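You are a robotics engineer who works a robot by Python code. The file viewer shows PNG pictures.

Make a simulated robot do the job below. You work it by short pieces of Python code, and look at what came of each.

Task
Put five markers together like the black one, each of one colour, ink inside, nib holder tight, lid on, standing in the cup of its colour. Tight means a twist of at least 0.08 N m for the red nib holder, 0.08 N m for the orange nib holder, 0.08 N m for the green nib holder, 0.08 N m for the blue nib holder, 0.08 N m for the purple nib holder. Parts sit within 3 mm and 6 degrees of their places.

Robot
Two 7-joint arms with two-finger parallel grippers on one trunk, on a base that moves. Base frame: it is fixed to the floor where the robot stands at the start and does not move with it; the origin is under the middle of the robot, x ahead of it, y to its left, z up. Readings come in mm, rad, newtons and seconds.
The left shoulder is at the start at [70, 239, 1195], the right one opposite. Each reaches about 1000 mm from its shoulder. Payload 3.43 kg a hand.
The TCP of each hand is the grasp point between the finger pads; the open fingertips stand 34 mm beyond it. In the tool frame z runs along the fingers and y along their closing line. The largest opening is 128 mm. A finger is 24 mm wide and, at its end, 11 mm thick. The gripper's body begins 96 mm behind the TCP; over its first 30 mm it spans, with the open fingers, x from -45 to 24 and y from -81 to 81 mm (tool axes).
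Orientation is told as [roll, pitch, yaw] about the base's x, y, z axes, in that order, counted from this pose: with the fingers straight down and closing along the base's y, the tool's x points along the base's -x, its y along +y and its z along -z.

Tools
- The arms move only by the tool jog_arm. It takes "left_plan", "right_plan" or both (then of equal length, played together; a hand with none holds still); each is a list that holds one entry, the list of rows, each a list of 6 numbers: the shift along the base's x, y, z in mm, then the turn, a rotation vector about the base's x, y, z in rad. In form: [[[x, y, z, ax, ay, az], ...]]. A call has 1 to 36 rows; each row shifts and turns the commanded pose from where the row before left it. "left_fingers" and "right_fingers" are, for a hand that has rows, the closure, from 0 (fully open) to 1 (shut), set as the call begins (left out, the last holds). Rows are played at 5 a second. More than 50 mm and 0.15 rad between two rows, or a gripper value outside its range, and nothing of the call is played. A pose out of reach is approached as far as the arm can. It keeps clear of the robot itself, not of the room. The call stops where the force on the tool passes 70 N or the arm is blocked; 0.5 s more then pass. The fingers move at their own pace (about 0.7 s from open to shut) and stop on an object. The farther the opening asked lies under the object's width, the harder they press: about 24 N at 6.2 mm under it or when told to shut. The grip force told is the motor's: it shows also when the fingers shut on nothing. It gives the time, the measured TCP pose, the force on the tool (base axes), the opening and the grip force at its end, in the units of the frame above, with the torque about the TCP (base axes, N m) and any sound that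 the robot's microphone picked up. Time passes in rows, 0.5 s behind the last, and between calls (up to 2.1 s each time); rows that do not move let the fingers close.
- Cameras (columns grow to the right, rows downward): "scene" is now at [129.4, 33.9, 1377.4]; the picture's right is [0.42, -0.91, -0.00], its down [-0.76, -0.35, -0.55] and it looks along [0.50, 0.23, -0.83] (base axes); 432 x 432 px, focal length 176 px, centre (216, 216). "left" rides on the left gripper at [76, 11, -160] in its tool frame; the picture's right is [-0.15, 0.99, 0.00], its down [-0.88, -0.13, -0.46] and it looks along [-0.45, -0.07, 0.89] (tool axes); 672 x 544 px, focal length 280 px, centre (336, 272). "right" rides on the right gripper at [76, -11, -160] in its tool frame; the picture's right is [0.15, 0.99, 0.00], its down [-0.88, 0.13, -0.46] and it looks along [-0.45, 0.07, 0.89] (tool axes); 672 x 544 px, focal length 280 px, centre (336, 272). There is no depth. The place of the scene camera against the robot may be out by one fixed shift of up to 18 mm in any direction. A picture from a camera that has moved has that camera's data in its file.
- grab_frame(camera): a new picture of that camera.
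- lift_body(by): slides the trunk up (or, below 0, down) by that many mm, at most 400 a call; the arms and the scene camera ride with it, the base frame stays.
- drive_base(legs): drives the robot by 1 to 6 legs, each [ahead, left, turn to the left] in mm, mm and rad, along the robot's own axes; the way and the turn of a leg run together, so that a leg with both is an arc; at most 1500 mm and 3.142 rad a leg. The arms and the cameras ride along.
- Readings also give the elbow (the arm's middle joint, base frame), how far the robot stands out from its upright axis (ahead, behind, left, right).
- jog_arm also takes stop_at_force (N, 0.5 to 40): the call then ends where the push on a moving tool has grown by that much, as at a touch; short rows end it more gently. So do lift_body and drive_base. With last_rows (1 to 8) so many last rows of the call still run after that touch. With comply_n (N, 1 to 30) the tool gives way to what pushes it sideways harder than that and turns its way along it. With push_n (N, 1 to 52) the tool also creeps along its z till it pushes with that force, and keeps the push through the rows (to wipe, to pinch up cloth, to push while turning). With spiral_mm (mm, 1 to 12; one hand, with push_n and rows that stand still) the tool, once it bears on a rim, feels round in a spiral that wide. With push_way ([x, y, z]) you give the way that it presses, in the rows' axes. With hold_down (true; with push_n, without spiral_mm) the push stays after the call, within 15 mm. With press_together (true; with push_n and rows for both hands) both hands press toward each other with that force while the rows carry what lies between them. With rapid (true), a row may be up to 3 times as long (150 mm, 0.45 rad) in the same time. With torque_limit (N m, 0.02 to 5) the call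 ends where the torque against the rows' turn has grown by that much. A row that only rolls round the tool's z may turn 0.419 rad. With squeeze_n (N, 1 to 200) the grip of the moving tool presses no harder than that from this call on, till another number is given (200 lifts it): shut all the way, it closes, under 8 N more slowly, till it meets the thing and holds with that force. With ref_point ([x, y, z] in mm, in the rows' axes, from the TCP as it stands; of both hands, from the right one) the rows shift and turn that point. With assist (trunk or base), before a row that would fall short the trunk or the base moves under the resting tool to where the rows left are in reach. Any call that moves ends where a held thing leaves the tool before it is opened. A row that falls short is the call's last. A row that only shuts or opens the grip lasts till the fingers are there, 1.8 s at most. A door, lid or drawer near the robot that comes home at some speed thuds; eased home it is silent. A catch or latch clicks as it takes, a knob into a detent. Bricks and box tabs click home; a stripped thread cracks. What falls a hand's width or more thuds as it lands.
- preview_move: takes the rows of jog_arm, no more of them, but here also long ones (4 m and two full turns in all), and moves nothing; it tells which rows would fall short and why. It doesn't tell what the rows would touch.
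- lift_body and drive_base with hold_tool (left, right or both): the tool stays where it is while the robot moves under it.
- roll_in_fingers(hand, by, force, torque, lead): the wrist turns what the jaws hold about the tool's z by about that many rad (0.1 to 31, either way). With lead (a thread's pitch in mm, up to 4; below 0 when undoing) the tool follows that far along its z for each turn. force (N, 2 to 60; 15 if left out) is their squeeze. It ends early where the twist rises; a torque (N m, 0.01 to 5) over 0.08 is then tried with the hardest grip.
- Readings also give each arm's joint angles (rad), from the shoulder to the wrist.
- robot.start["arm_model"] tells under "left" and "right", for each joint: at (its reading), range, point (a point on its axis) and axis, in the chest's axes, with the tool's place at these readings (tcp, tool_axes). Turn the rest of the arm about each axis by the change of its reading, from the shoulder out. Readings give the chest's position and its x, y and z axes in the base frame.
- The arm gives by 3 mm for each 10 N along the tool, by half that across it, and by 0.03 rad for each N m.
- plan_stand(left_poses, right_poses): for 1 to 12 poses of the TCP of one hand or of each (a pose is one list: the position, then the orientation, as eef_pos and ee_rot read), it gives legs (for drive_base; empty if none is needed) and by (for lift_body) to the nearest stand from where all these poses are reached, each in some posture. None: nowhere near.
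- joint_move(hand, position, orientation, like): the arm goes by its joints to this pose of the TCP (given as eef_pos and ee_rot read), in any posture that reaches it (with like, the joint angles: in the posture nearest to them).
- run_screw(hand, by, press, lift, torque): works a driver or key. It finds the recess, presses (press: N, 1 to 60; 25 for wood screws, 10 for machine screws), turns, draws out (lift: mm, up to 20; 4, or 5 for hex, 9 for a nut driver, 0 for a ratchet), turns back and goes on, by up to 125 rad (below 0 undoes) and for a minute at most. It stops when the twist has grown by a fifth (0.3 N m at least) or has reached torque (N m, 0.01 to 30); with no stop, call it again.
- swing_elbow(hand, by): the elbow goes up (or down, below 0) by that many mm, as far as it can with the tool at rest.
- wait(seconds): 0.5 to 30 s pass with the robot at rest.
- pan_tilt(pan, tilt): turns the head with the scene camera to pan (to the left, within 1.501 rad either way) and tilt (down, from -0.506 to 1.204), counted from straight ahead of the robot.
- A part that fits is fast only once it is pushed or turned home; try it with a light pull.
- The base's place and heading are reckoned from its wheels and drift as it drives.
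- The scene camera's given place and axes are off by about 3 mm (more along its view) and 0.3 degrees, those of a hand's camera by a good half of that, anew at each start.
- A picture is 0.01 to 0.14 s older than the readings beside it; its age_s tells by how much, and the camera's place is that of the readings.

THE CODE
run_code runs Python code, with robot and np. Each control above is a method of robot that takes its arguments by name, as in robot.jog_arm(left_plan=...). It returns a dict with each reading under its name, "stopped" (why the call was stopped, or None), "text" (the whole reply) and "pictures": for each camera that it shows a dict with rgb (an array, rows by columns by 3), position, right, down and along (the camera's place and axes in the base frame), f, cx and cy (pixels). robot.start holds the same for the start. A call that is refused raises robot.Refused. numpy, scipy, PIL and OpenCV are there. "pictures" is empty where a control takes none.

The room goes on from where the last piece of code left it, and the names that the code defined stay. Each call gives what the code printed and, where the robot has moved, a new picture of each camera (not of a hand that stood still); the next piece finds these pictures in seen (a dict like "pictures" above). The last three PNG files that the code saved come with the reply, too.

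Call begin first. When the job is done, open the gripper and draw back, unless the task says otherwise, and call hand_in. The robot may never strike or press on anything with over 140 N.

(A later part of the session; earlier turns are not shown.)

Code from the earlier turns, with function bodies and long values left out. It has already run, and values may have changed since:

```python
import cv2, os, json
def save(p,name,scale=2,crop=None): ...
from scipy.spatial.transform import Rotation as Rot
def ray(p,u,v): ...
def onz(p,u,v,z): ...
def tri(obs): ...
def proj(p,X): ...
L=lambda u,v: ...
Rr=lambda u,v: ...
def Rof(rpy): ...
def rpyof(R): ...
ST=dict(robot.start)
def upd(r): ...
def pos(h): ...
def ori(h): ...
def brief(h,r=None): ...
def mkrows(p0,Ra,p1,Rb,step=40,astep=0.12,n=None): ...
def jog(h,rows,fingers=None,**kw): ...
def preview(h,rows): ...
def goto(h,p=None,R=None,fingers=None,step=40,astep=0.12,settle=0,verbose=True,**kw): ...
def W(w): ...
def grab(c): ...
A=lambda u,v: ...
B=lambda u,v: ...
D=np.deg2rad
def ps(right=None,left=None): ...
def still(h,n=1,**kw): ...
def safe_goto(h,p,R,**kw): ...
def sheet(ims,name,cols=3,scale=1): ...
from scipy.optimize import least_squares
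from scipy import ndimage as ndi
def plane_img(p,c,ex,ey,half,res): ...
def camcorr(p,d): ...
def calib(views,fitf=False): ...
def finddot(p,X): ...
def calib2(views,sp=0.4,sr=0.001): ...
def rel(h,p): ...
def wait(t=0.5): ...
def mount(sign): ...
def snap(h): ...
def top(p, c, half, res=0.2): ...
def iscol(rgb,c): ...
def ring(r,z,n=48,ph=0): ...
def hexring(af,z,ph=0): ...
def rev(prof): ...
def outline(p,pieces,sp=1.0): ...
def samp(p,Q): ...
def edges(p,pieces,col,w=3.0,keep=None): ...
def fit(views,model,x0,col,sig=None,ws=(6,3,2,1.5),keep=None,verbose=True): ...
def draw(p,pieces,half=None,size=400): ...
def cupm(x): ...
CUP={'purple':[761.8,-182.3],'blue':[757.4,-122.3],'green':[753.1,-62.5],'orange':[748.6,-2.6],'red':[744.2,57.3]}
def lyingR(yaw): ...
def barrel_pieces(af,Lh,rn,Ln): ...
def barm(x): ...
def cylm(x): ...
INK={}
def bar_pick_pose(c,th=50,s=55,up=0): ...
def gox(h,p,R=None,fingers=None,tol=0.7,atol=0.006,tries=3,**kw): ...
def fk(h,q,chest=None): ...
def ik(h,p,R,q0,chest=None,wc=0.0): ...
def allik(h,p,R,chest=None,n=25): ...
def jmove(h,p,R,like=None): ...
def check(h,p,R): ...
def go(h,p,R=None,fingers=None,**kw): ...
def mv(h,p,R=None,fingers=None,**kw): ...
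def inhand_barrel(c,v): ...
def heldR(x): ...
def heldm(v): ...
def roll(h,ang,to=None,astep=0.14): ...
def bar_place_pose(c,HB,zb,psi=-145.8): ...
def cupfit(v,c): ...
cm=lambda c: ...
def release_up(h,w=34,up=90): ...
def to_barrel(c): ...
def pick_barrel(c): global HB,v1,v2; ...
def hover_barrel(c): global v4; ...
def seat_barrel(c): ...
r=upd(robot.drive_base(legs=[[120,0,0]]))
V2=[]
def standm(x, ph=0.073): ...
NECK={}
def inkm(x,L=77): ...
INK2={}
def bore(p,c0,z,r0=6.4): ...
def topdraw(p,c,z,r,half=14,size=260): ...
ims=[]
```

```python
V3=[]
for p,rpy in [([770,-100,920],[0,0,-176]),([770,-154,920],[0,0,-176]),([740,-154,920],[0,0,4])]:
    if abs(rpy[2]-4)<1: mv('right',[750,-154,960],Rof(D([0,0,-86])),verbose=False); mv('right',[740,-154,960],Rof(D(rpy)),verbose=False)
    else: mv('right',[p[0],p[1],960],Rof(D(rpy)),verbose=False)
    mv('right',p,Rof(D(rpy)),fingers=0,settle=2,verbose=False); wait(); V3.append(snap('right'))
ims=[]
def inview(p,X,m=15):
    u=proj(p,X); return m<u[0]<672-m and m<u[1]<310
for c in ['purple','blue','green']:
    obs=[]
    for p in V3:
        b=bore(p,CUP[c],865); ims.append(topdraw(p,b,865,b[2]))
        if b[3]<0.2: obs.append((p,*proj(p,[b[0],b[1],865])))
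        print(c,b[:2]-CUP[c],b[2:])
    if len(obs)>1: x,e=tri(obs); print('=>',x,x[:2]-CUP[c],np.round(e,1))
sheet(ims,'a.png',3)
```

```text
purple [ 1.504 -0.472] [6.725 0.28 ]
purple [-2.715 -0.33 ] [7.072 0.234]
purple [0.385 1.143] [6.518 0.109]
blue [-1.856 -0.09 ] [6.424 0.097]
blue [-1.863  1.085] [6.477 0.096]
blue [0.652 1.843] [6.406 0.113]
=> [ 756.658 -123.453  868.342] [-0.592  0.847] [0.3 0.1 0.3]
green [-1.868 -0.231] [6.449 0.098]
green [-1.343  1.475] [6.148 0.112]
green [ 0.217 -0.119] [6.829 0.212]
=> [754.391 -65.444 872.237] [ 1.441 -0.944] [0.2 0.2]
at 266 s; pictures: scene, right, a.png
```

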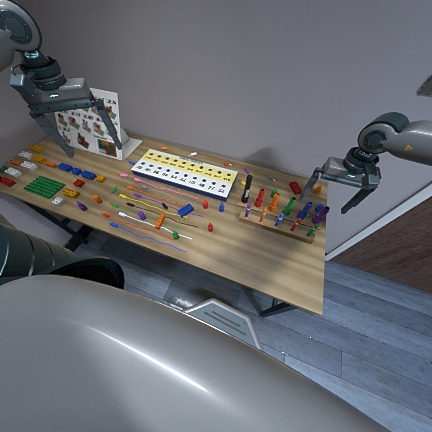

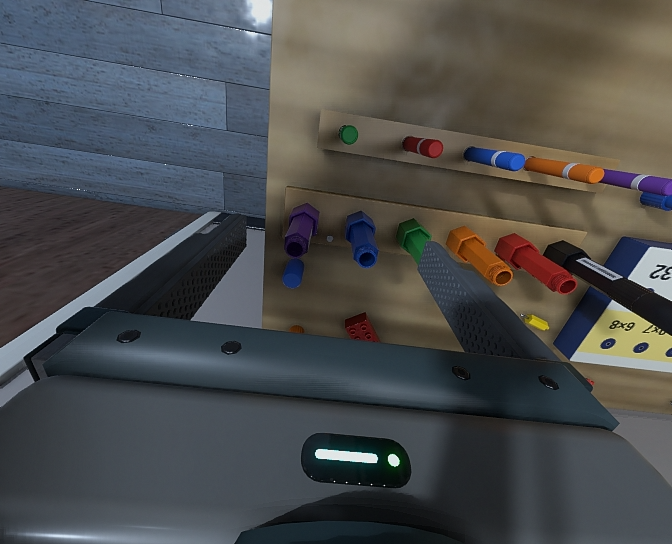

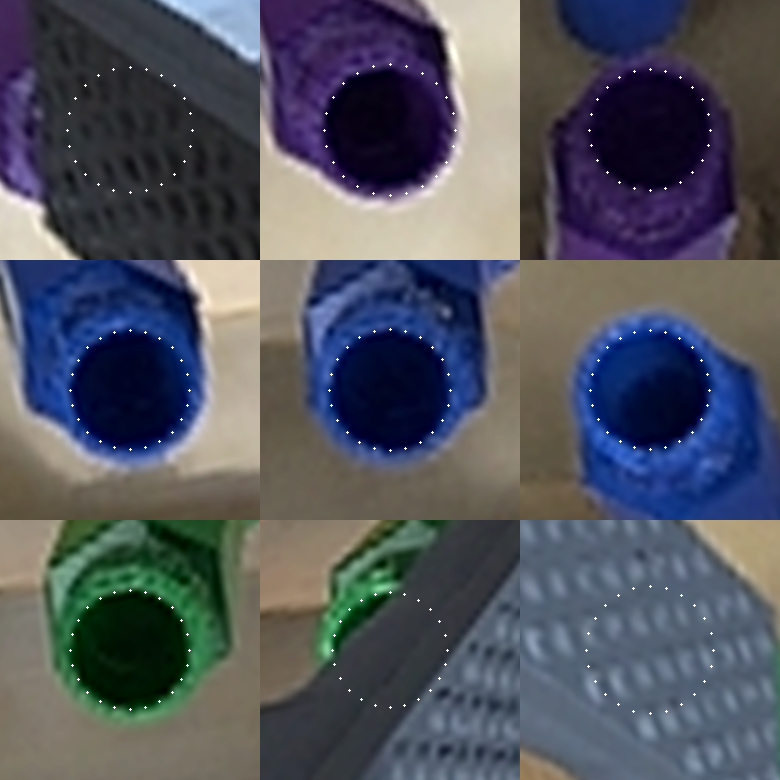

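```python
RV=Rof([0,0,D(4.2)])
mv('right',[760,-184,930],RV,fingers=1.0,verbose=False); still('right',3)
for c in ['purple','blue','green','orange','red']:
    mv('right',[*CUP[c],925],RV,verbose=False)
    mv('right',[*CUP[c],908],RV,settle=1,verbose=False)
    r=jog('right',[[0,0,-1,0,0,0]]*15,stop_at_force=4); v=snap('right'); print(c,v['tcp_cam'],v['tcp_read'],ST['right_wrist_force'],r['stopped'] is not None)
    jog('right',[[0,0,12,0,0,0]]*2)
```

```text
purple [ 762.019 -184.009  899.522] [ 762.  -182.9  898.3] [-0.1, -0.3, 0.2] True
blue [ 757.606 -121.209  898.514] [ 757.  -121.5  898.9] [0.0, 0.0, 0.3] True
green [751.483 -61.942 898.821] [752.  -62.3 899.3] [-0.1, 0.2, 0.8] True
orange [748.085  -3.864 899.383] [747.9  -3.6 898.6] [-0.8, 0.5, -0.1] True
red [741.095  57.903 898.453] [743.   56.9 898. ] [0.4, -0.4, 1.0] True
at 296 s; pictures: scene, right
```

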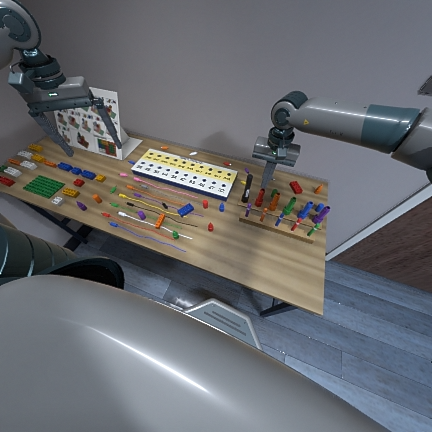

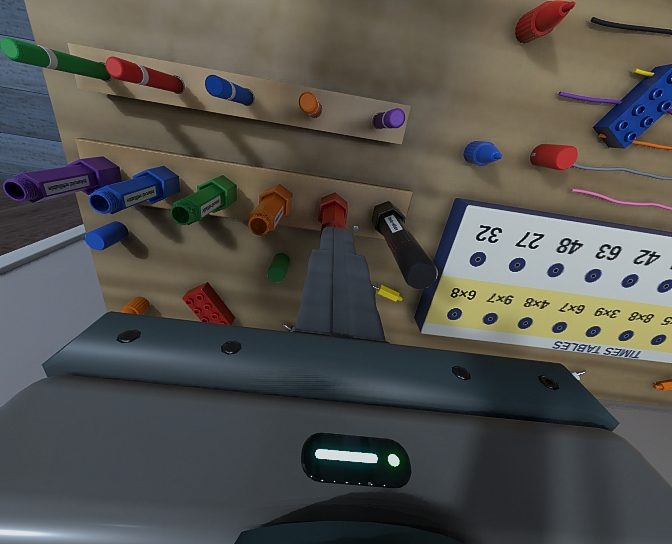

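```python
ZN=864.8
def pick_ink(c):
    global vi0,vi1,HI
    xy=INK2[c][:2]
    mv('right',[*pos('right')[:2],max(pos('right')[2],945)],RV,W(32),verbose=False)
    mv('right',[*xy,945],RV,W(32),verbose=False)
    v=go('right',[*xy,922],RV,tol=1.0,atol=0.008,tries=2)
    x=fit([v],lambda x:inkm([x[0],x[1],868,0,0]),xy,c,sig=[2,2],keep=lambda P:P[2]>795,ws=(3,2,1.5)); print('ink moved',x-xy)
    e=np.r_[x,889]-v['tcp']; a=Rot.from_matrix(RV@v['R'].T).as_rotvec()
    r=jog('right',[np.r_[e[:2],-8,a]]+[[0,0,(e[2]+8)/3,0,0,0]]*3,stop_at_force=4); brief('right'); assert not r['stopped']
    still('right',2,fingers=W(18)); still('right',5,fingers=1.0,squeeze_n=15); brief('right')
    vi0=snap('right')
    r=jog('right',[[0,0,4,0,0,0]]*8,stop_at_force=8); brief('right'); assert not r['stopped']
    jog('right',[[0,0,30,0,0,0]]*3+[[0]*6]); brief('right')
    vi1=snap('right')
    HI=vi0['R'].T@(np.r_[x,868]-vi0['tcp']); print('top in hand',HI)
pick_ink('red')
save(vi1,'a.png',6,(280,150,400,290))
```

```text
at [ 665.715 -102.444  921.835] err [-0.447  1.851  0.165] aerr [-1.198 -4.668 -4.732] w 32.3 F [-0.2, -1.3, -0.9] stop None
red [664.377 -99.897] n [90] med 0.12
ink moved [-0.891  0.697]
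right t 302.2 p [ 665.4 -100.   890. ] rpy [ 0.003 -0.001  0.07 ] F [0.1, -0.3, 0.3] T [0.02, -0.01, 0.03] w 32.3 gf 0.0 stop None
right t 304.5 p [665.7 -99.7 891.5] rpy [-0.002  0.     0.07 ] F [-0.1, 0.1, 0.0] T [-0.01, 0.03, 0.01] w 10.8 gf 13.9 stop None
right t 306.6 p [ 665.4 -100.2  923.6] rpy [-0.002  0.     0.07 ] F [-0.8, -0.3, -0.1] T [-0.02, -0.02, 0.04] w 10.8 gf 14.3 stop None
right t 307.6 p [ 664.5 -101.  1015.1] rpy [-0.002  0.     0.07 ] F [0.2, -0.9, 0.3] T [0.03, 0.0, -0.01] w 10.8 gf 14.3 stop None
top in hand [ 1.164 -0.374 23.115]
at 308 s; pictures: scene, right, a.png
```

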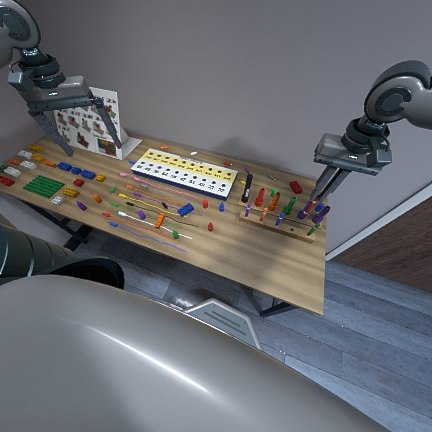

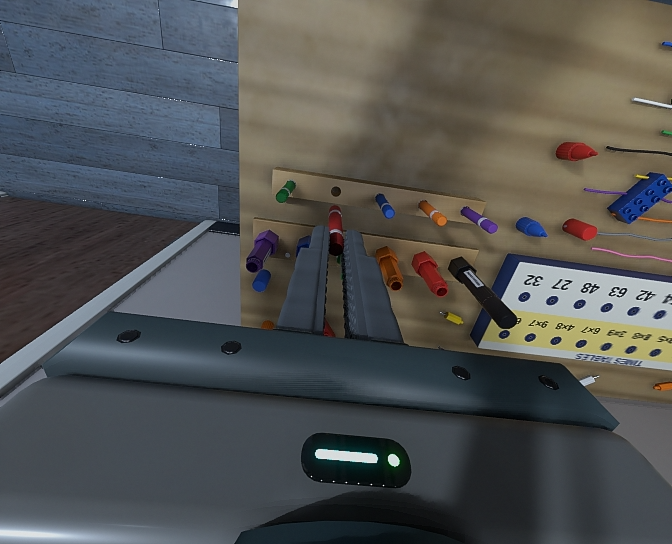

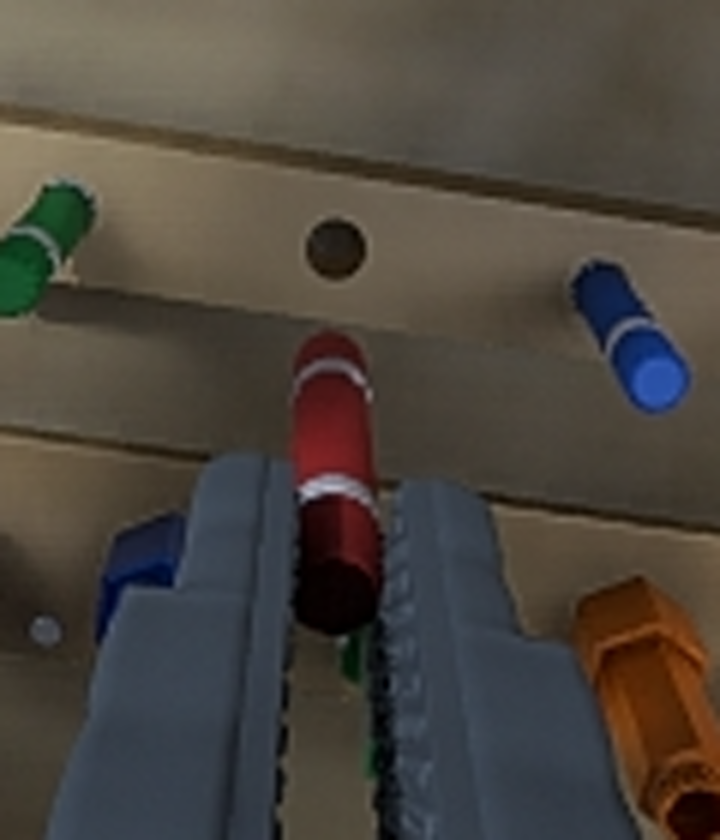

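```python
def held_ink(v):
    def m(x): # top x,y,z ; bottom x,y ; L
        a=np.array([x[3]-x[0],x[4]-x[1],x[5]]); a/=np.linalg.norm(a)
        Rl=Rot.from_rotvec(np.cross([0,0,1],a)).as_matrix()
        return [(P@Rl.T+x[:3])@v['R'].T+v['tcp_cam'] for P in rev([(4.7,0),(5.85,1.2),(5.85,x[5]-1.2),(4.7,x[5])])]
    return m
xi=fit([vi1],held_ink(vi1),[HI[0],0,HI[2],HI[0],0,100],'red',sig=[.5,.3,.5,.3,1,10],ws=(3,2,1.5))
mv('right',[CUP['red'][0]+16,CUP['red'][1],1015],RV,settle=1)
vh=snap('right')
xi2=fit([vh],held_ink(vh),xi,'red',sig=[.5,.3,.5,.3,1,10],ws=(3,2,1.5))
b=bore(vh,CUP['red'],ZN); print(b,b[:2]-CUP['red'])
sheet([draw(vi1,held_ink(vi1)(xi),size=500),draw(vh,held_ink(vh)(xi2),size=500),topdraw(vh,b,ZN,b[2],half=25,size=500)],'a.png',3)
```

```text
red [ 1.131  0.031 23.11   1.126 -0.833 99.811] n [80] med 0.19
right t 309.4 p [ 760.5   55.9 1013.4] rpy [ 0.    -0.005  0.069] F [0.2, 0.4, 0.3] T [0.04, 0.03, 0.0] w 10.8 gf 14.1 stop None
red [ 0.222  0.183 22.989  1.108 -0.825 99.362] n [102] med 0.09
[744.041  57.379   6.488   0.09 ] [-0.009  2.079]
at 309 s; pictures: scene, right, a.png
```

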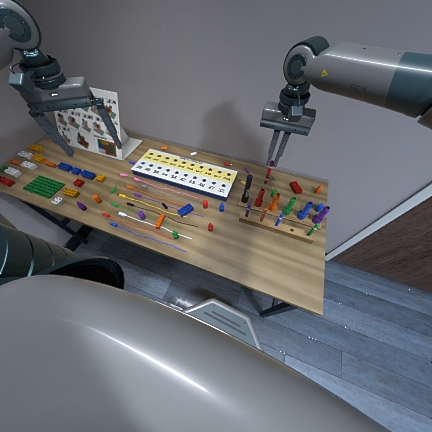

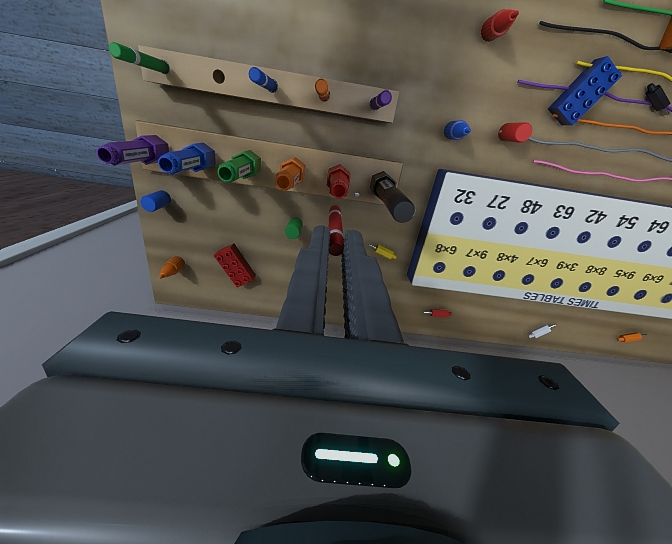

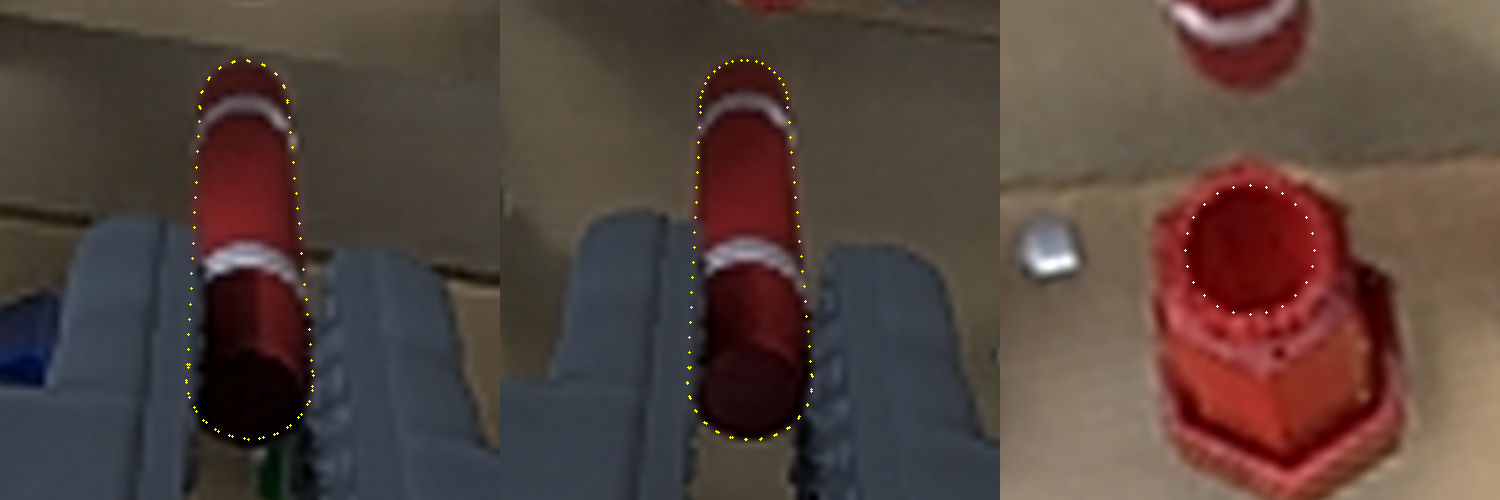

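```python
def ink_end(v,xi): return v['tcp_cam']+v['R']@np.array([xi[3],xi[4],xi[2]+xi[5]])
def align_ink(c,xi,b):
    global va
    v=vh
    for z in (ZN+14,ZN+8,ZN+4):
        e=np.r_[b[:2],z]-ink_end(v,xi)
        jog('right',[np.r_[e/2,0,0,0]]*2+[[0]*6]); v=snap('right'); print('end off',ink_end(v,xi)-np.r_[b[:2],ZN],'read-cam',v['tcp_read']-v['tcp_cam'])
    va=v
    circ=[np.vstack([ring(7.9,ZN),ring(7.9,ZN-1)])+[b[0],b[1],0]]
    sheet([draw(v,circ,half=25,size=500)],'a.png',1)
align_ink('red',xi2,b)
```

```text
end off [ 0.74  -0.384 12.525] read-cam [ 1.971 -0.852  0.421]
end off [0.284 1.357 8.135] read-cam [ 0.744 -0.665 -0.289]
end off [ 0.751 -1.344  2.429] read-cam [0.525 0.635 1.019]
at 312 s; pictures: scene, right, a.png
```

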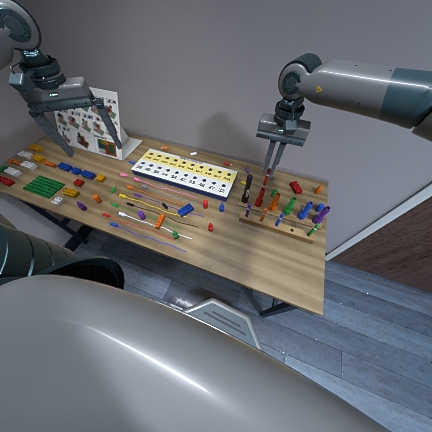

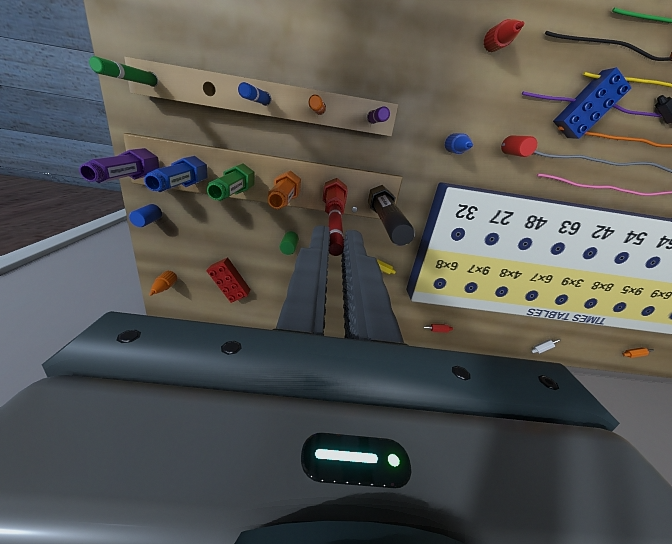

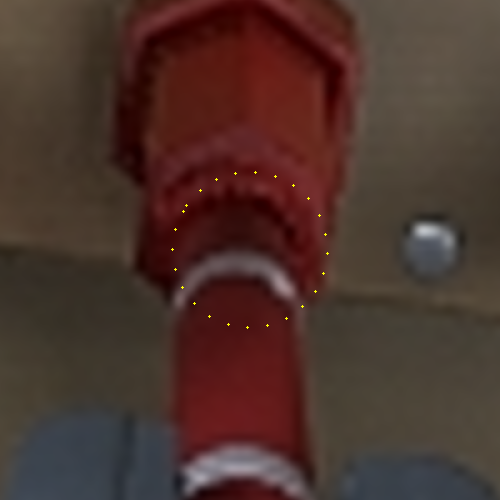

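```python
jog('right',[[-0.5,0.8,0,0,0,0],[0]*6]); v=snap('right'); print(ink_end(v,xi2)-np.r_[b[:2],ZN])
r=jog('right',[[0,0,-1,0,0,0]]*12,stop_at_force=3); brief('right'); v=snap('right'); print(ink_end(v,xi2)-np.r_[b[:2],ZN])
save(v,'a.png',6,(290,160,390,270))
```

```text
[-0.299  0.053  1.886]
right t 315.2 p [744.4  57.5 979.4] rpy [-0.002 -0.005  0.069] F [-0.7, 0.1, -0.2] T [-0.01, 0.02, -0.02] w 10.8 gf 14.2 stop None
[ 0.767 -0.787 -8.247]
at 315 s; pictures: scene, right, a.png
```

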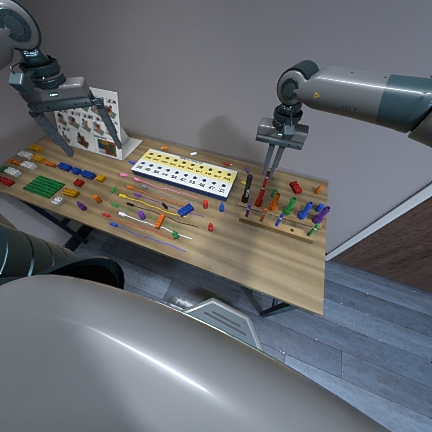

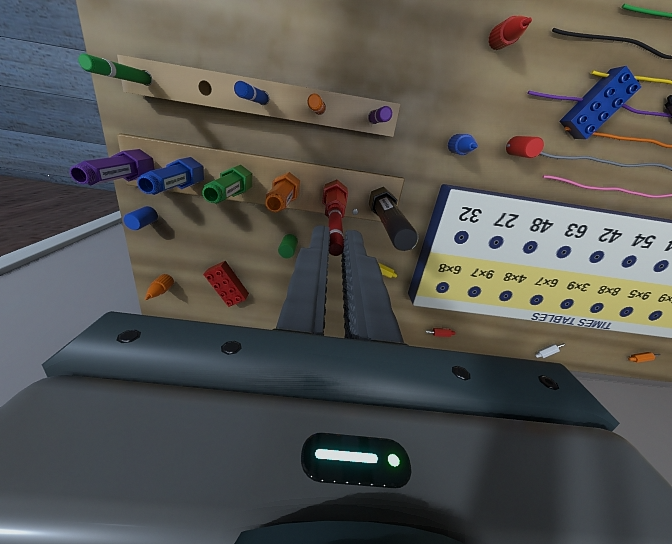

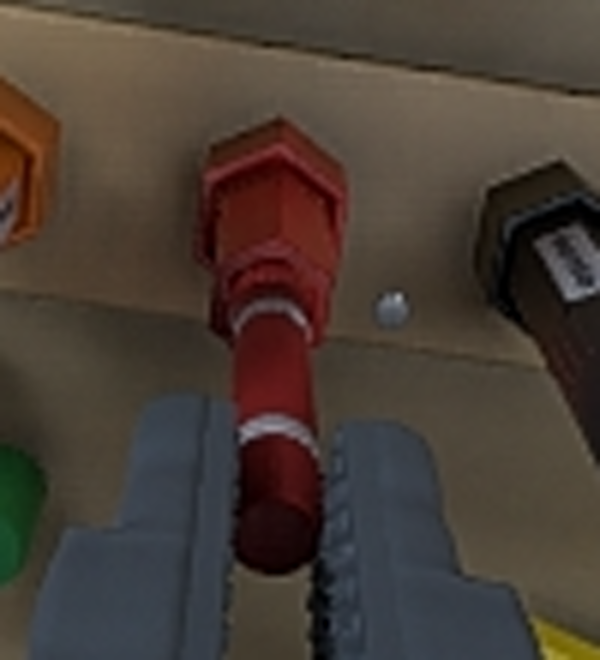

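```python
def feed_ink(c):
    global vf
    dz=900.8-pos('right')[2]; n=int(np.ceil(-dz/4))
    r=jog('right',[[0,0,dz/n,0,0,0]]*n,stop_at_force=5); brief('right')
    if pos('right')[2]>908: raise RuntimeError('stopped high')
    still('right',4,fingers=W(22)); still('right',2,fingers=W(32))
    jog('right',[[0,0,10,0,0,0]]*2+[[0,0,25,0,0,0],[0]*6]); vf=snap('right')
    save(vf,'a.png',6,(290,160,390,270))
feed_ink('red')
```

```text
right t 319.6 p [745.2  57.5 899.5] rpy [-0.002 -0.003  0.07 ] F [-0.3, -0.2, 0.4] T [-0.05, 0.03, 0.0] w 10.8 gf 14.1 stop None
at 323 s; pictures: scene, right, a.png
```

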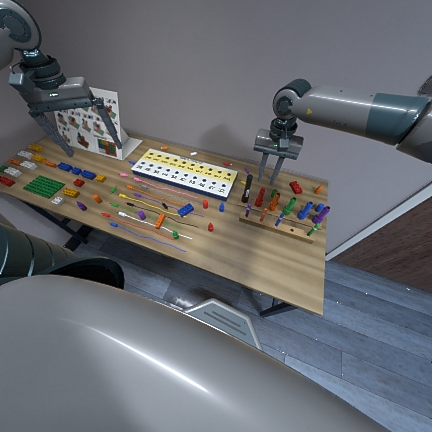

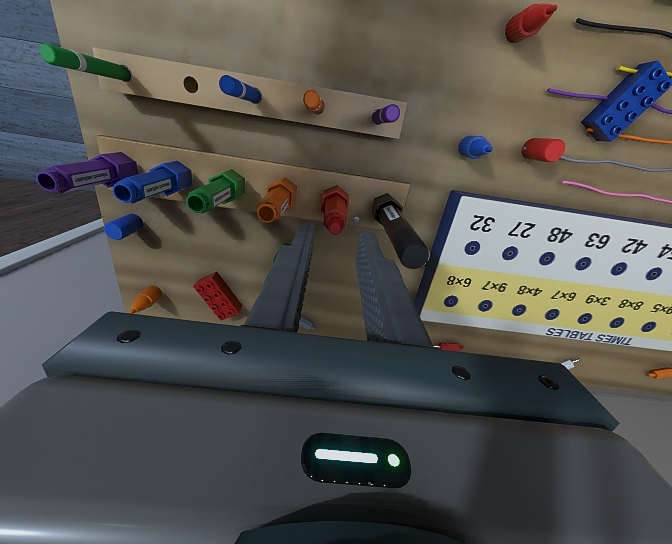

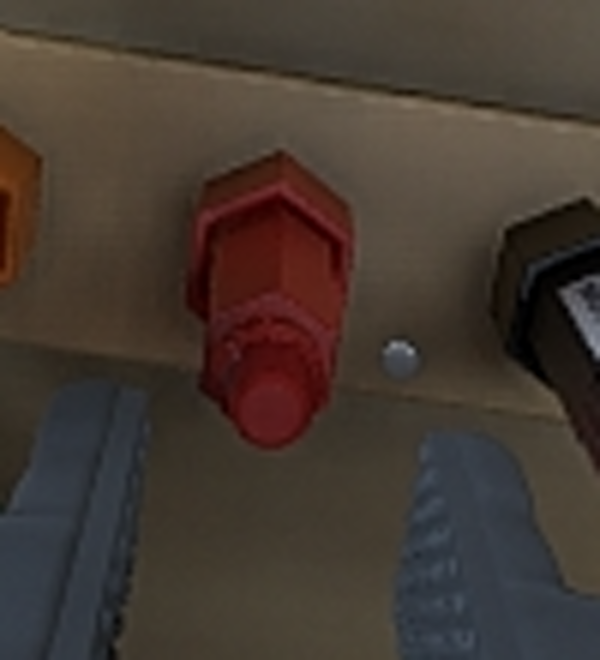

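```python
def enter_ink(c):
    global vh,xi2,b
    xi=fit([vi1],held_ink(vi1),[HI[0],0,HI[2],HI[0],0,99.5],c,sig=[.5,.3,.5,1,1,.2],ws=(3,2,1.5))
    mv('right',[CUP[c][0]+16,CUP[c][1],1013],RV,settle=1,verbose=False)
    vh=snap('right')
    xi2=fit([vh],held_ink(vh),xi,c,sig=[.5,.3,.3,.7,.7,.1],ws=(2,1.5))
    b=bore(vh,np.array(CUP[c])+[0,1],ZN); print('bore',b,b[:2]-CUP[c])
    sheet([draw(vi1,held_ink(vi1)(xi),size=400),draw(vh,held_ink(vh)(xi2),size=400),topdraw(vh,b,ZN,b[2],half=25,size=400)],'b.png',3)
    assert b[3]<0.2 and np.linalg.norm(b[:2]-CUP[c])<3.5 and np.linalg.norm(xi2[3:5]-xi[3:5])<1
    v=vh
    for z,g in ((ZN+14,1),(ZN+8,.7),(ZN+4,.6),(ZN+3,.6)):
        e=np.r_[b[:2],z]-ink_end(v,xi2); e[:2]*=g
        jog('right',[np.r_[e/2,0,0,0]]*2+[[0]*6]); v=snap('right'); off=ink_end(v,xi2)-np.r_[b[:2],ZN]; print('end off',off)
        if z<ZN+5 and np.linalg.norm(off[:2])<0.9: break
    r=jog('right',[[0,0,-1,0,0,0]]*12,stop_at_force=3); brief('right'); v=snap('right'); off=ink_end(v,xi2)-np.r_[b[:2],ZN]; print(off)
    save(v,'a.png',6,(290,160,390,270))
    assert not r['stopped']
pick_ink('orange'); enter_ink('orange'); feed_ink('orange')
```

```text
at [656.512  19.262 922.495] err [ 0.006 -0.455 -0.495] aerr [ 4.187  6.067 -0.371] w 32.0 F [0.2, -0.2, -0.2] stop None
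orange [656.968  19.286] n [91] med 0.18
ink moved [0.45  0.479]
right t 327.1 p [657.2  18.6 890.4] rpy [0.002 0.007 0.075] F [0.3, 0.3, -0.2] T [-0.01, 0.01, 0.0] w 32.0 gf 0.2 stop None
right t 329.9 p [657.8  18.6 890. ] rpy [0.001 0.008 0.075] F [0.5, -0.2, 0.6] T [-0.01, -0.02, -0.01] w 10.8 gf 12.1 stop None
right t 331.9 p [657.4  18.6 923.2] rpy [-0.001  0.008  0.075] F [-0.3, 0.3, -0.3] T [0.01, 0.02, -0.03] w 10.7 gf 13.6 stop None
right t 333.0 p [ 657.6   20.5 1012.8] rpy [-0.001  0.008  0.075] F [0.5, 0.1, -0.2] T [0.03, -0.01, 0.04] w 10.7 gf 14.2 stop None
top in hand [ 0.563  0.164 22.041]
orange [ 0.561  0.04  22.032  0.19   0.376 99.499] n [67] med 0.17
orange [-0.21   0.034 22.006  0.144  0.481 99.499] n [98] med 0.09
bore [747.991  -3.963   6.504   0.125] [-0.459  0.637]
end off [ 0.182 -1.249 13.376]
end off [ 0.241 -1.085  8.347]
end off [-0.349  0.751  3.219]
right t 338.9 p [748.7  -6.1 978.2] rpy [0.001 0.001 0.075] F [0.0, -1.0, -0.2] T [-0.03, -0.01, 0.02] w 10.7 gf 14.1 stop None
[-0.538 -1.659 -7.966]
right t 343.3 p [749.1  -6.  900.6] rpy [0.001 0.001 0.075] F [-0.4, 1.0, 0.3] T [0.01, 0.0, 0.02] w 10.7 gf 14.3 stop None
at 347 s; pictures: scene, right, b.png, a.png
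```

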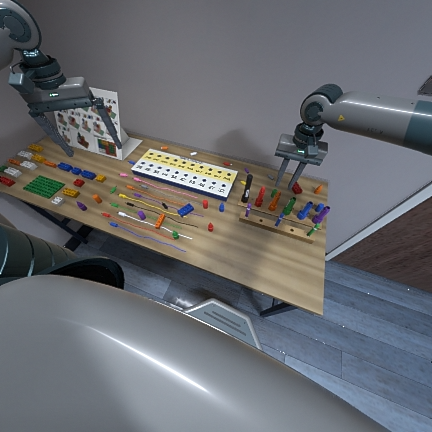

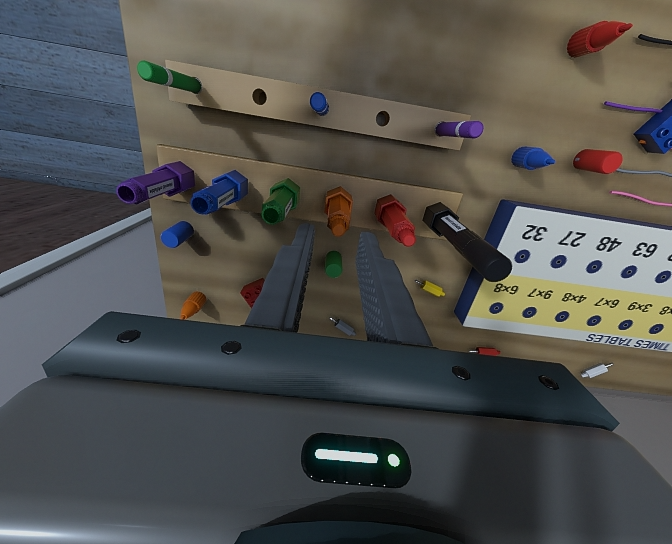

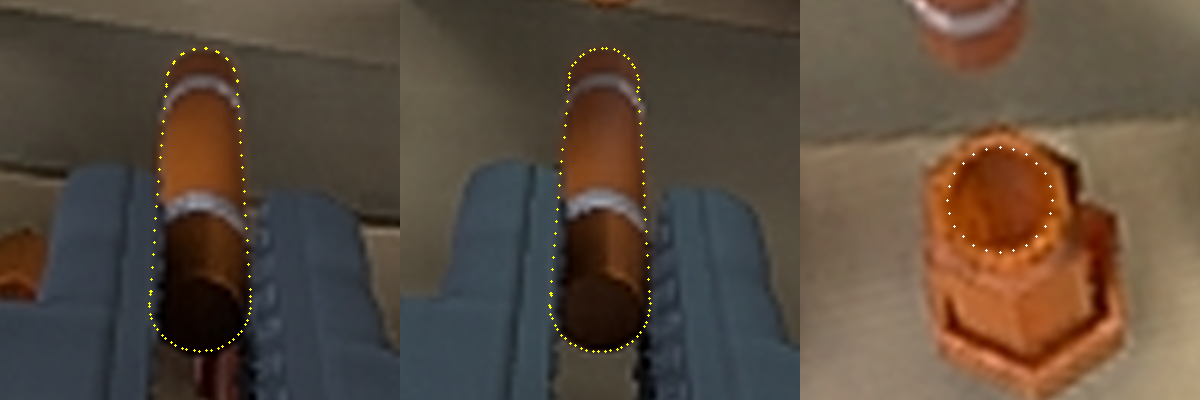

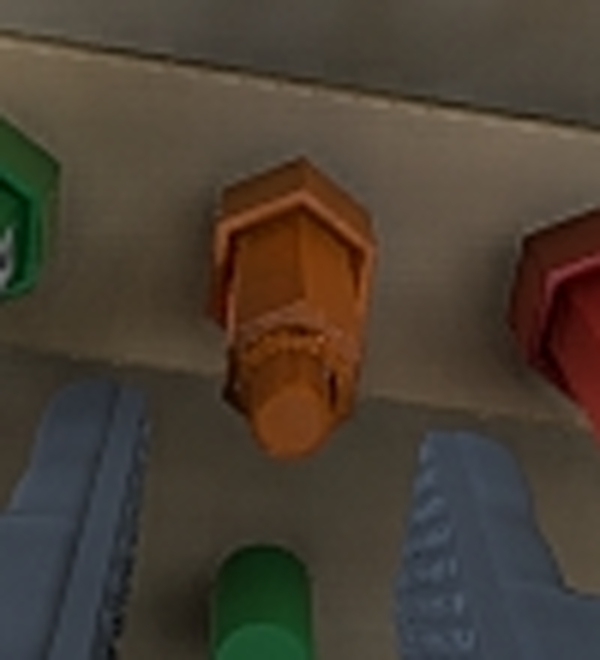

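```python
for c in ['green','blue']:
    pick_ink(c); enter_ink(c); feed_ink(c)
```

```text
at [ 669.612 -160.216  923.208] err [ 0.06  -0.446 -1.208] aerr [-0.823  2.664 -3.595] w 32.2 F [0.1, 0.1, -0.3] stop None
green [ 669.211 -158.788] n [88] med 0.07
ink moved [-0.461  1.874]
right t 352.3 p [ 669.5 -158.5  887.6] rpy [-0.003  0.     0.067] F [-0.4, -0.8, -0.3] T [0.0, -0.01, 0.01] w 32.2 gf 0.1 stop None
right t 354.7 p [ 669.1 -158.7  888. ] rpy [-0.005  0.002  0.067] F [1.7, 0.3, 1.3] T [0.03, -0.04, -0.02] w 10.7 gf 13.1 stop None
right t 356.8 p [ 668.8 -159.6  919.4] rpy [-0.003  0.002  0.068] F [0.0, 0.0, 0.6] T [0.02, 0.0, -0.02] w 10.7 gf 13.7 stop None
right t 358.0 p [ 669.7 -157.5 1009.5] rpy [-0.003  0.002  0.068] F [0.5, 0.1, 1.3] T [0.02, 0.02, 0.03] w 10.7 gf 14.2 stop None
top in hand [-0.455 -0.262 19.913]
green [-0.446  0.121 19.964  0.079 -0.828 99.507] n [80] med 0.17
green [-0.417  0.312 19.967  0.008 -0.814 99.507] n [74] med 0.12
bore [753.08  -63.878   6.497   0.161] [0.13  0.622]
end off [ 0.182  1.1   14.161]
end off [ 0.501 -0.275  6.689]
end off [-0.783  0.203  5.177]
right t 365.2 p [752.7 -63.8 977.2] rpy [-0.001  0.002  0.069] F [0.6, -0.4, -0.3] T [-0.01, -0.01, -0.03] w 10.7 gf 13.5 stop None
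[-2.008 -0.807 -8.035]
right t 369.6 p [751.6 -61.7 901.3] rpy [-0.001  0.002  0.069] F [0.1, 0.3, -0.3] T [0.01, -0.02, 0.02] w 10.7 gf 13.6 stop None
  at [661.254 -40.914 921.279] err [-0.334  0.073  0.721] aerr [-2.1   -1.035 -4.933] w 31.9 F [0.1, -0.7, 0.3] stop None
blue [659.372 -40.523] n [88] med 0.13
ink moved [-1.549  0.318]
right t 377.4 p [659.4 -39.3 889.9] rpy [-0.006  0.002  0.068] F [1.0, 0.4, -0.1] T [0.01, 0.0, 0.0] w 31.9 gf 0.0 stop None
right t 380.4 p [658.9 -40.9 889.5] rpy [-0.007  0.004  0.069] F [-0.1, 0.0, 0.2] T [0.01, -0.05, -0.01] w 10.9 gf 14.1 stop None
right t 382.6 p [659.6 -40.4 921.1] rpy [-0.007  0.002  0.069] F [0.6, -0.1, -0.5] T [-0.01, 0.02, 0.01] w 10.9 gf 14.4 stop None
right t 383.7 p [ 658.2  -40.6 1011.5] rpy [-0.005  0.002  0.069] F [-0.5, 0.2, -0.1] T [0.02, 0.01, 0.01] w 10.9 gf 14.8 stop None
top in hand [-0.701 -0.249 21.18 ]
blue [-0.899 -0.121 21.188 -1.017  0.52  99.501] n [69] med 0.23
blue [-0.917 -0.051 21.201 -1.031  0.538 99.502] n [81] med 0.13
bore [ 756.612 -122.857    6.424    0.092] [-0.638  1.443]
end off [ 0.463 -0.635 12.734]
end off [-0.428 -1.215  7.795]
end off [ 0.206 -0.376  5.117]
right t 390.7 p [ 755.3 -123.8  978.3] rpy [ 0.001 -0.004  0.069] F [-0.4, -0.1, 0.4] T [0.03, -0.01, 0.02] w 10.9 gf 14.0 stop None
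[ 0.469  1.1   -7.434]
right t 395.1 p [ 755.9 -123.7  900.4] rpy [ 0.001 -0.004  0.069] F [0.6, 0.2, 0.6] T [0.01, -0.04, 0.01] w 10.9 gf 14.8 stop None
at 398 s; pictures: scene, right, b.png, a.png
```

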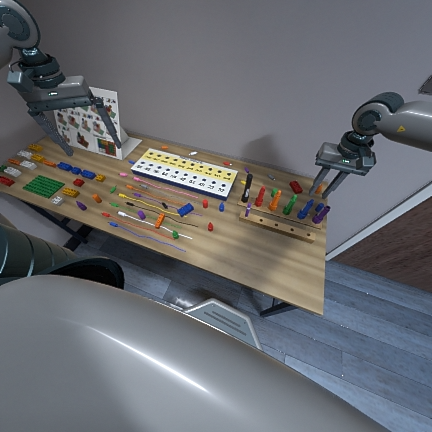

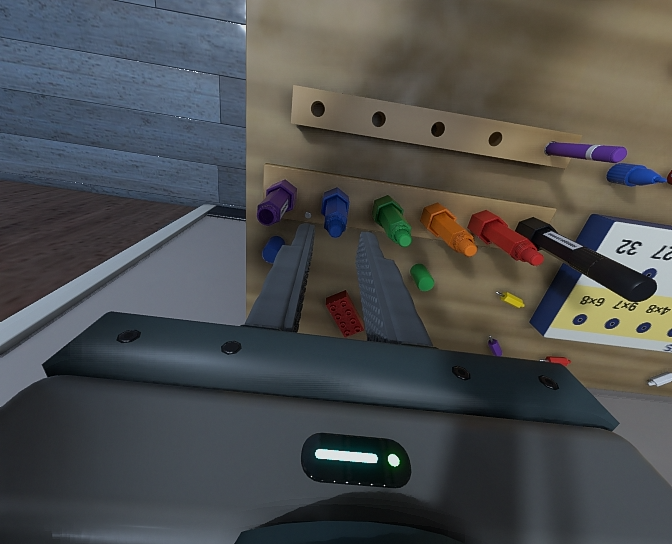

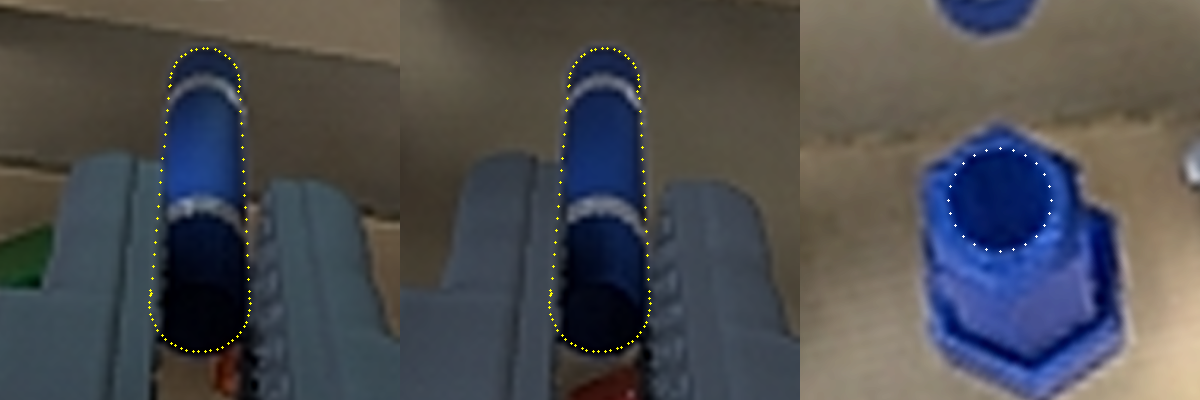

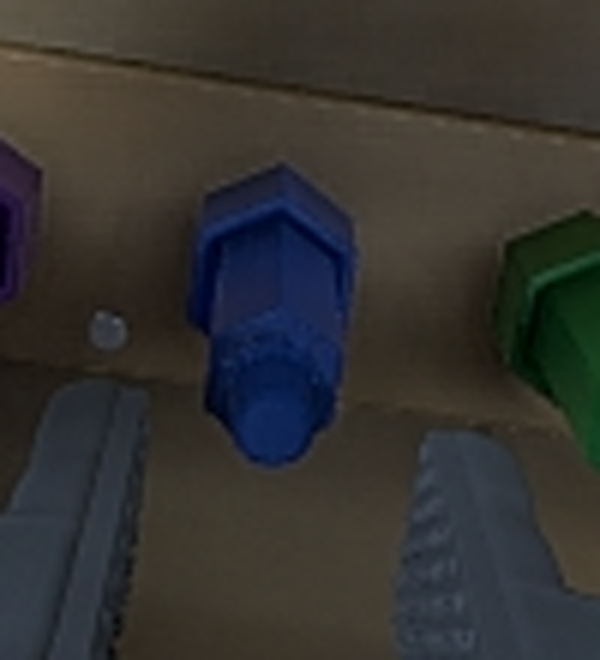

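```python
pick_ink('purple'); enter_ink('purple'); feed_ink('purple')
still('right',4,fingers=1.0)
for c in ['purple','blue','green','orange','red']:
    mv('right',[*CUP[c],935],RV,verbose=False)
    mv('right',[*CUP[c],920],RV,settle=1,verbose=False)
    r=jog('right',[[0,0,-1,0,0,0]]*18,stop_at_force=3); v=snap('right'); print(c,'ink top',v['tcp'][2]-34,r['stopped'] is not None)
    jog('right',[[0,0,12,0,0,0]]*2)
mv('right',[720,40,990],RV,0.0)
```

```text
at [652.434  79.193 921.941] err [ 0.016 -0.39   0.059] aerr [-3.828  2.85  -2.767] w 32.0 F [0.3, -0.2, 0.9] stop None
purple [652.894  80.586] n [89] med 0.15
ink moved [0.444 1.783]
right t 404.8 p [652.   79.8 888.4] rpy [0.001 0.009 0.072] F [-0.8, 0.2, -0.6] T [0.01, 0.02, 0.0] w 32.0 gf 0.2 stop None
right t 408.3 p [653.5  79.5 887.3] rpy [-0.001  0.002  0.073] F [-0.2, 1.0, 0.2] T [0.06, 0.0, 0.01] w 11.2 gf 13.9 stop None
right t 410.4 p [653.4  79.8 920.2] rpy [-0.001  0.002  0.073] F [0.1, 0.8, -0.7] T [-0.01, -0.03, 0.01] w 11.2 gf 14.2 stop None
right t 411.6 p [ 650.8   78.9 1011.5] rpy [-0.003  0.004  0.073] F [0.0, 0.4, -0.2] T [0.0, 0.04, 0.01] w 11.2 gf 14.0 stop None
top in hand [ 0.302  0.981 19.619]
purple [ 0.363  0.151 19.655  1.269 -0.047 99.506] n [78] med 0.2
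purple [ 0.468  0.202 19.665  0.986 -0.127 99.505] n [86] med 0.15
bore [ 760.686 -182.378    6.458    0.114] [-0.964  1.922]
end off [ 0.936  0.793 15.036]
end off [ 1.629 -0.557  6.943]
end off [0.496 0.134 3.951]
right t 419.6 p [ 761.9 -184.9  978. ] rpy [0.002 0.004 0.072] F [0.5, 0.0, 0.2] T [-0.02, 0.02, 0.04] w 11.2 gf 14.2 stop None
[-0.568 -0.418 -6.18 ]
right t 424.0 p [ 762.9 -184.   898.6] rpy [0.    0.004 0.072] F [-0.5, 0.1, 0.3] T [-0.05, -0.04, 0.0] w 11.2 gf 14.5 stop None
purple ink top 877.1325099747312 True
blue ink top 877.7344473153673 True
green ink top 878.4569308895717 True
orange ink top 877.9723079271009 True
red ink top 876.9876555957687 True
right t 456.3 p [719.2  38.7 991.1] rpy [-0.003 -0.005  0.074] F [-0.5, 0.1, -0.3] T [0.03, 0.03, 0.02] w 128.0 gf 0.0 stop None
at 456 s; pictures: scene, right, b.png, a.png
```

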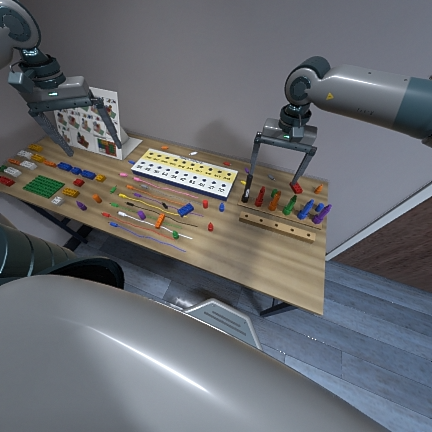

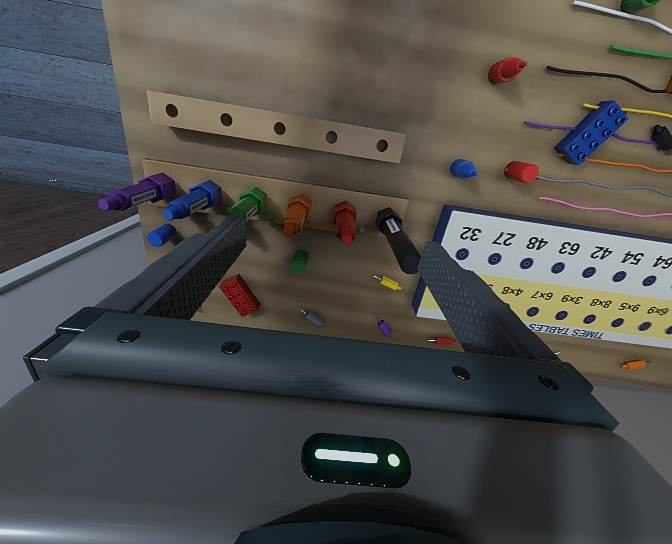

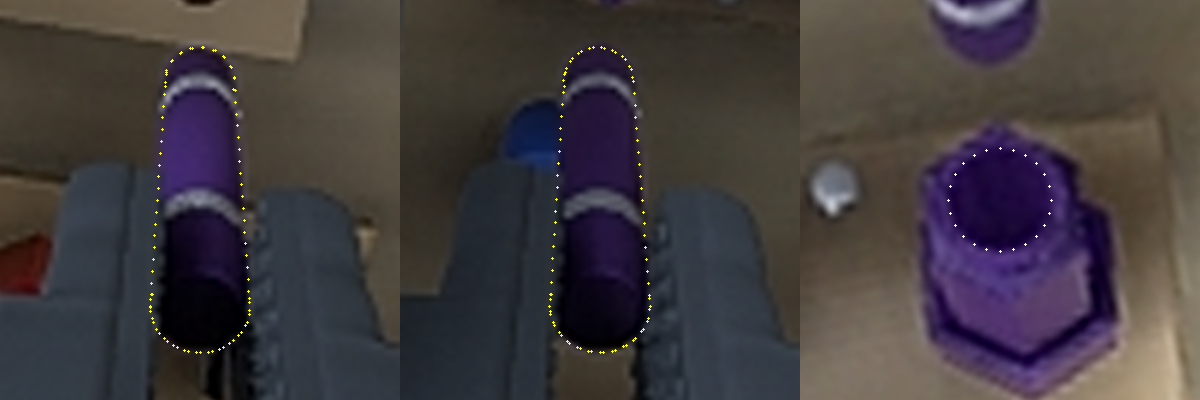

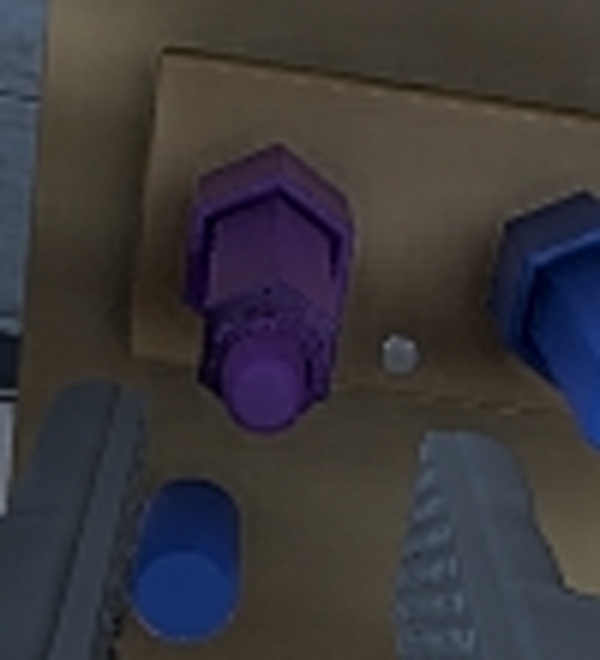

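```python
V4=[]
for p,rpy in [([620,100,990],[0,0,4]),([590,130,900],[0,0,4]),([600,210,880],[0,0,4]),([600,220,880],[0,0,-86]),([560,150,880],[0,0,-86]),([540,120,890],[0,0,-176])]:
    mv('right',p,Rof(D(rpy)),settle=2,verbose=False); V4.append(snap('right'))
print(ST['right_joint angles'])
def side(p,xy,z0=755,z1=820,half=20,res=0.125):
    d=np.r_[np.array(xy)-p['position'][:2],0]; d/=np.linalg.norm(d); ex=np.array([d[1],-d[0],0])
    g=np.arange(-half,half,res); zz=np.arange(z1,z0,-res)
    X=np.r_[xy,0][None,None]+g[None,:,None]*ex+zz[:,None,None]*np.array([0,0,1.])
    uv=proj(p,X).astype(np.float32)
    return cv2.remap(np.asarray(p['rgb']).astype(np.uint8),uv[...,0]-0.5,uv[...,1]-0.5,cv2.INTER_CUBIC)
def crop(p,X,half=40,size=320):
    c=proj(p,X); sc=size/(2*half); g=(np.arange(size)+0.5)/sc-half; U,Vv=np.meshgrid(c[0]+g,c[1]+g)
    return cv2.remap(np.asarray(p['rgb']).astype(np.uint8),(U-0.5).astype(np.float32),(Vv-0.5).astype(np.float32),cv2.INTER_CUBIC)
sheet([crop(p,X) for X in ([551,191,785],[656,191,785],[642,259,780]) for p in V4[1:]],'a.png',5)
```

```text
[1.429, 0.012, -1.621, 1.895, -1.723, 1.562, 1.812]
at 468 s; pictures: scene, right, a.png
```

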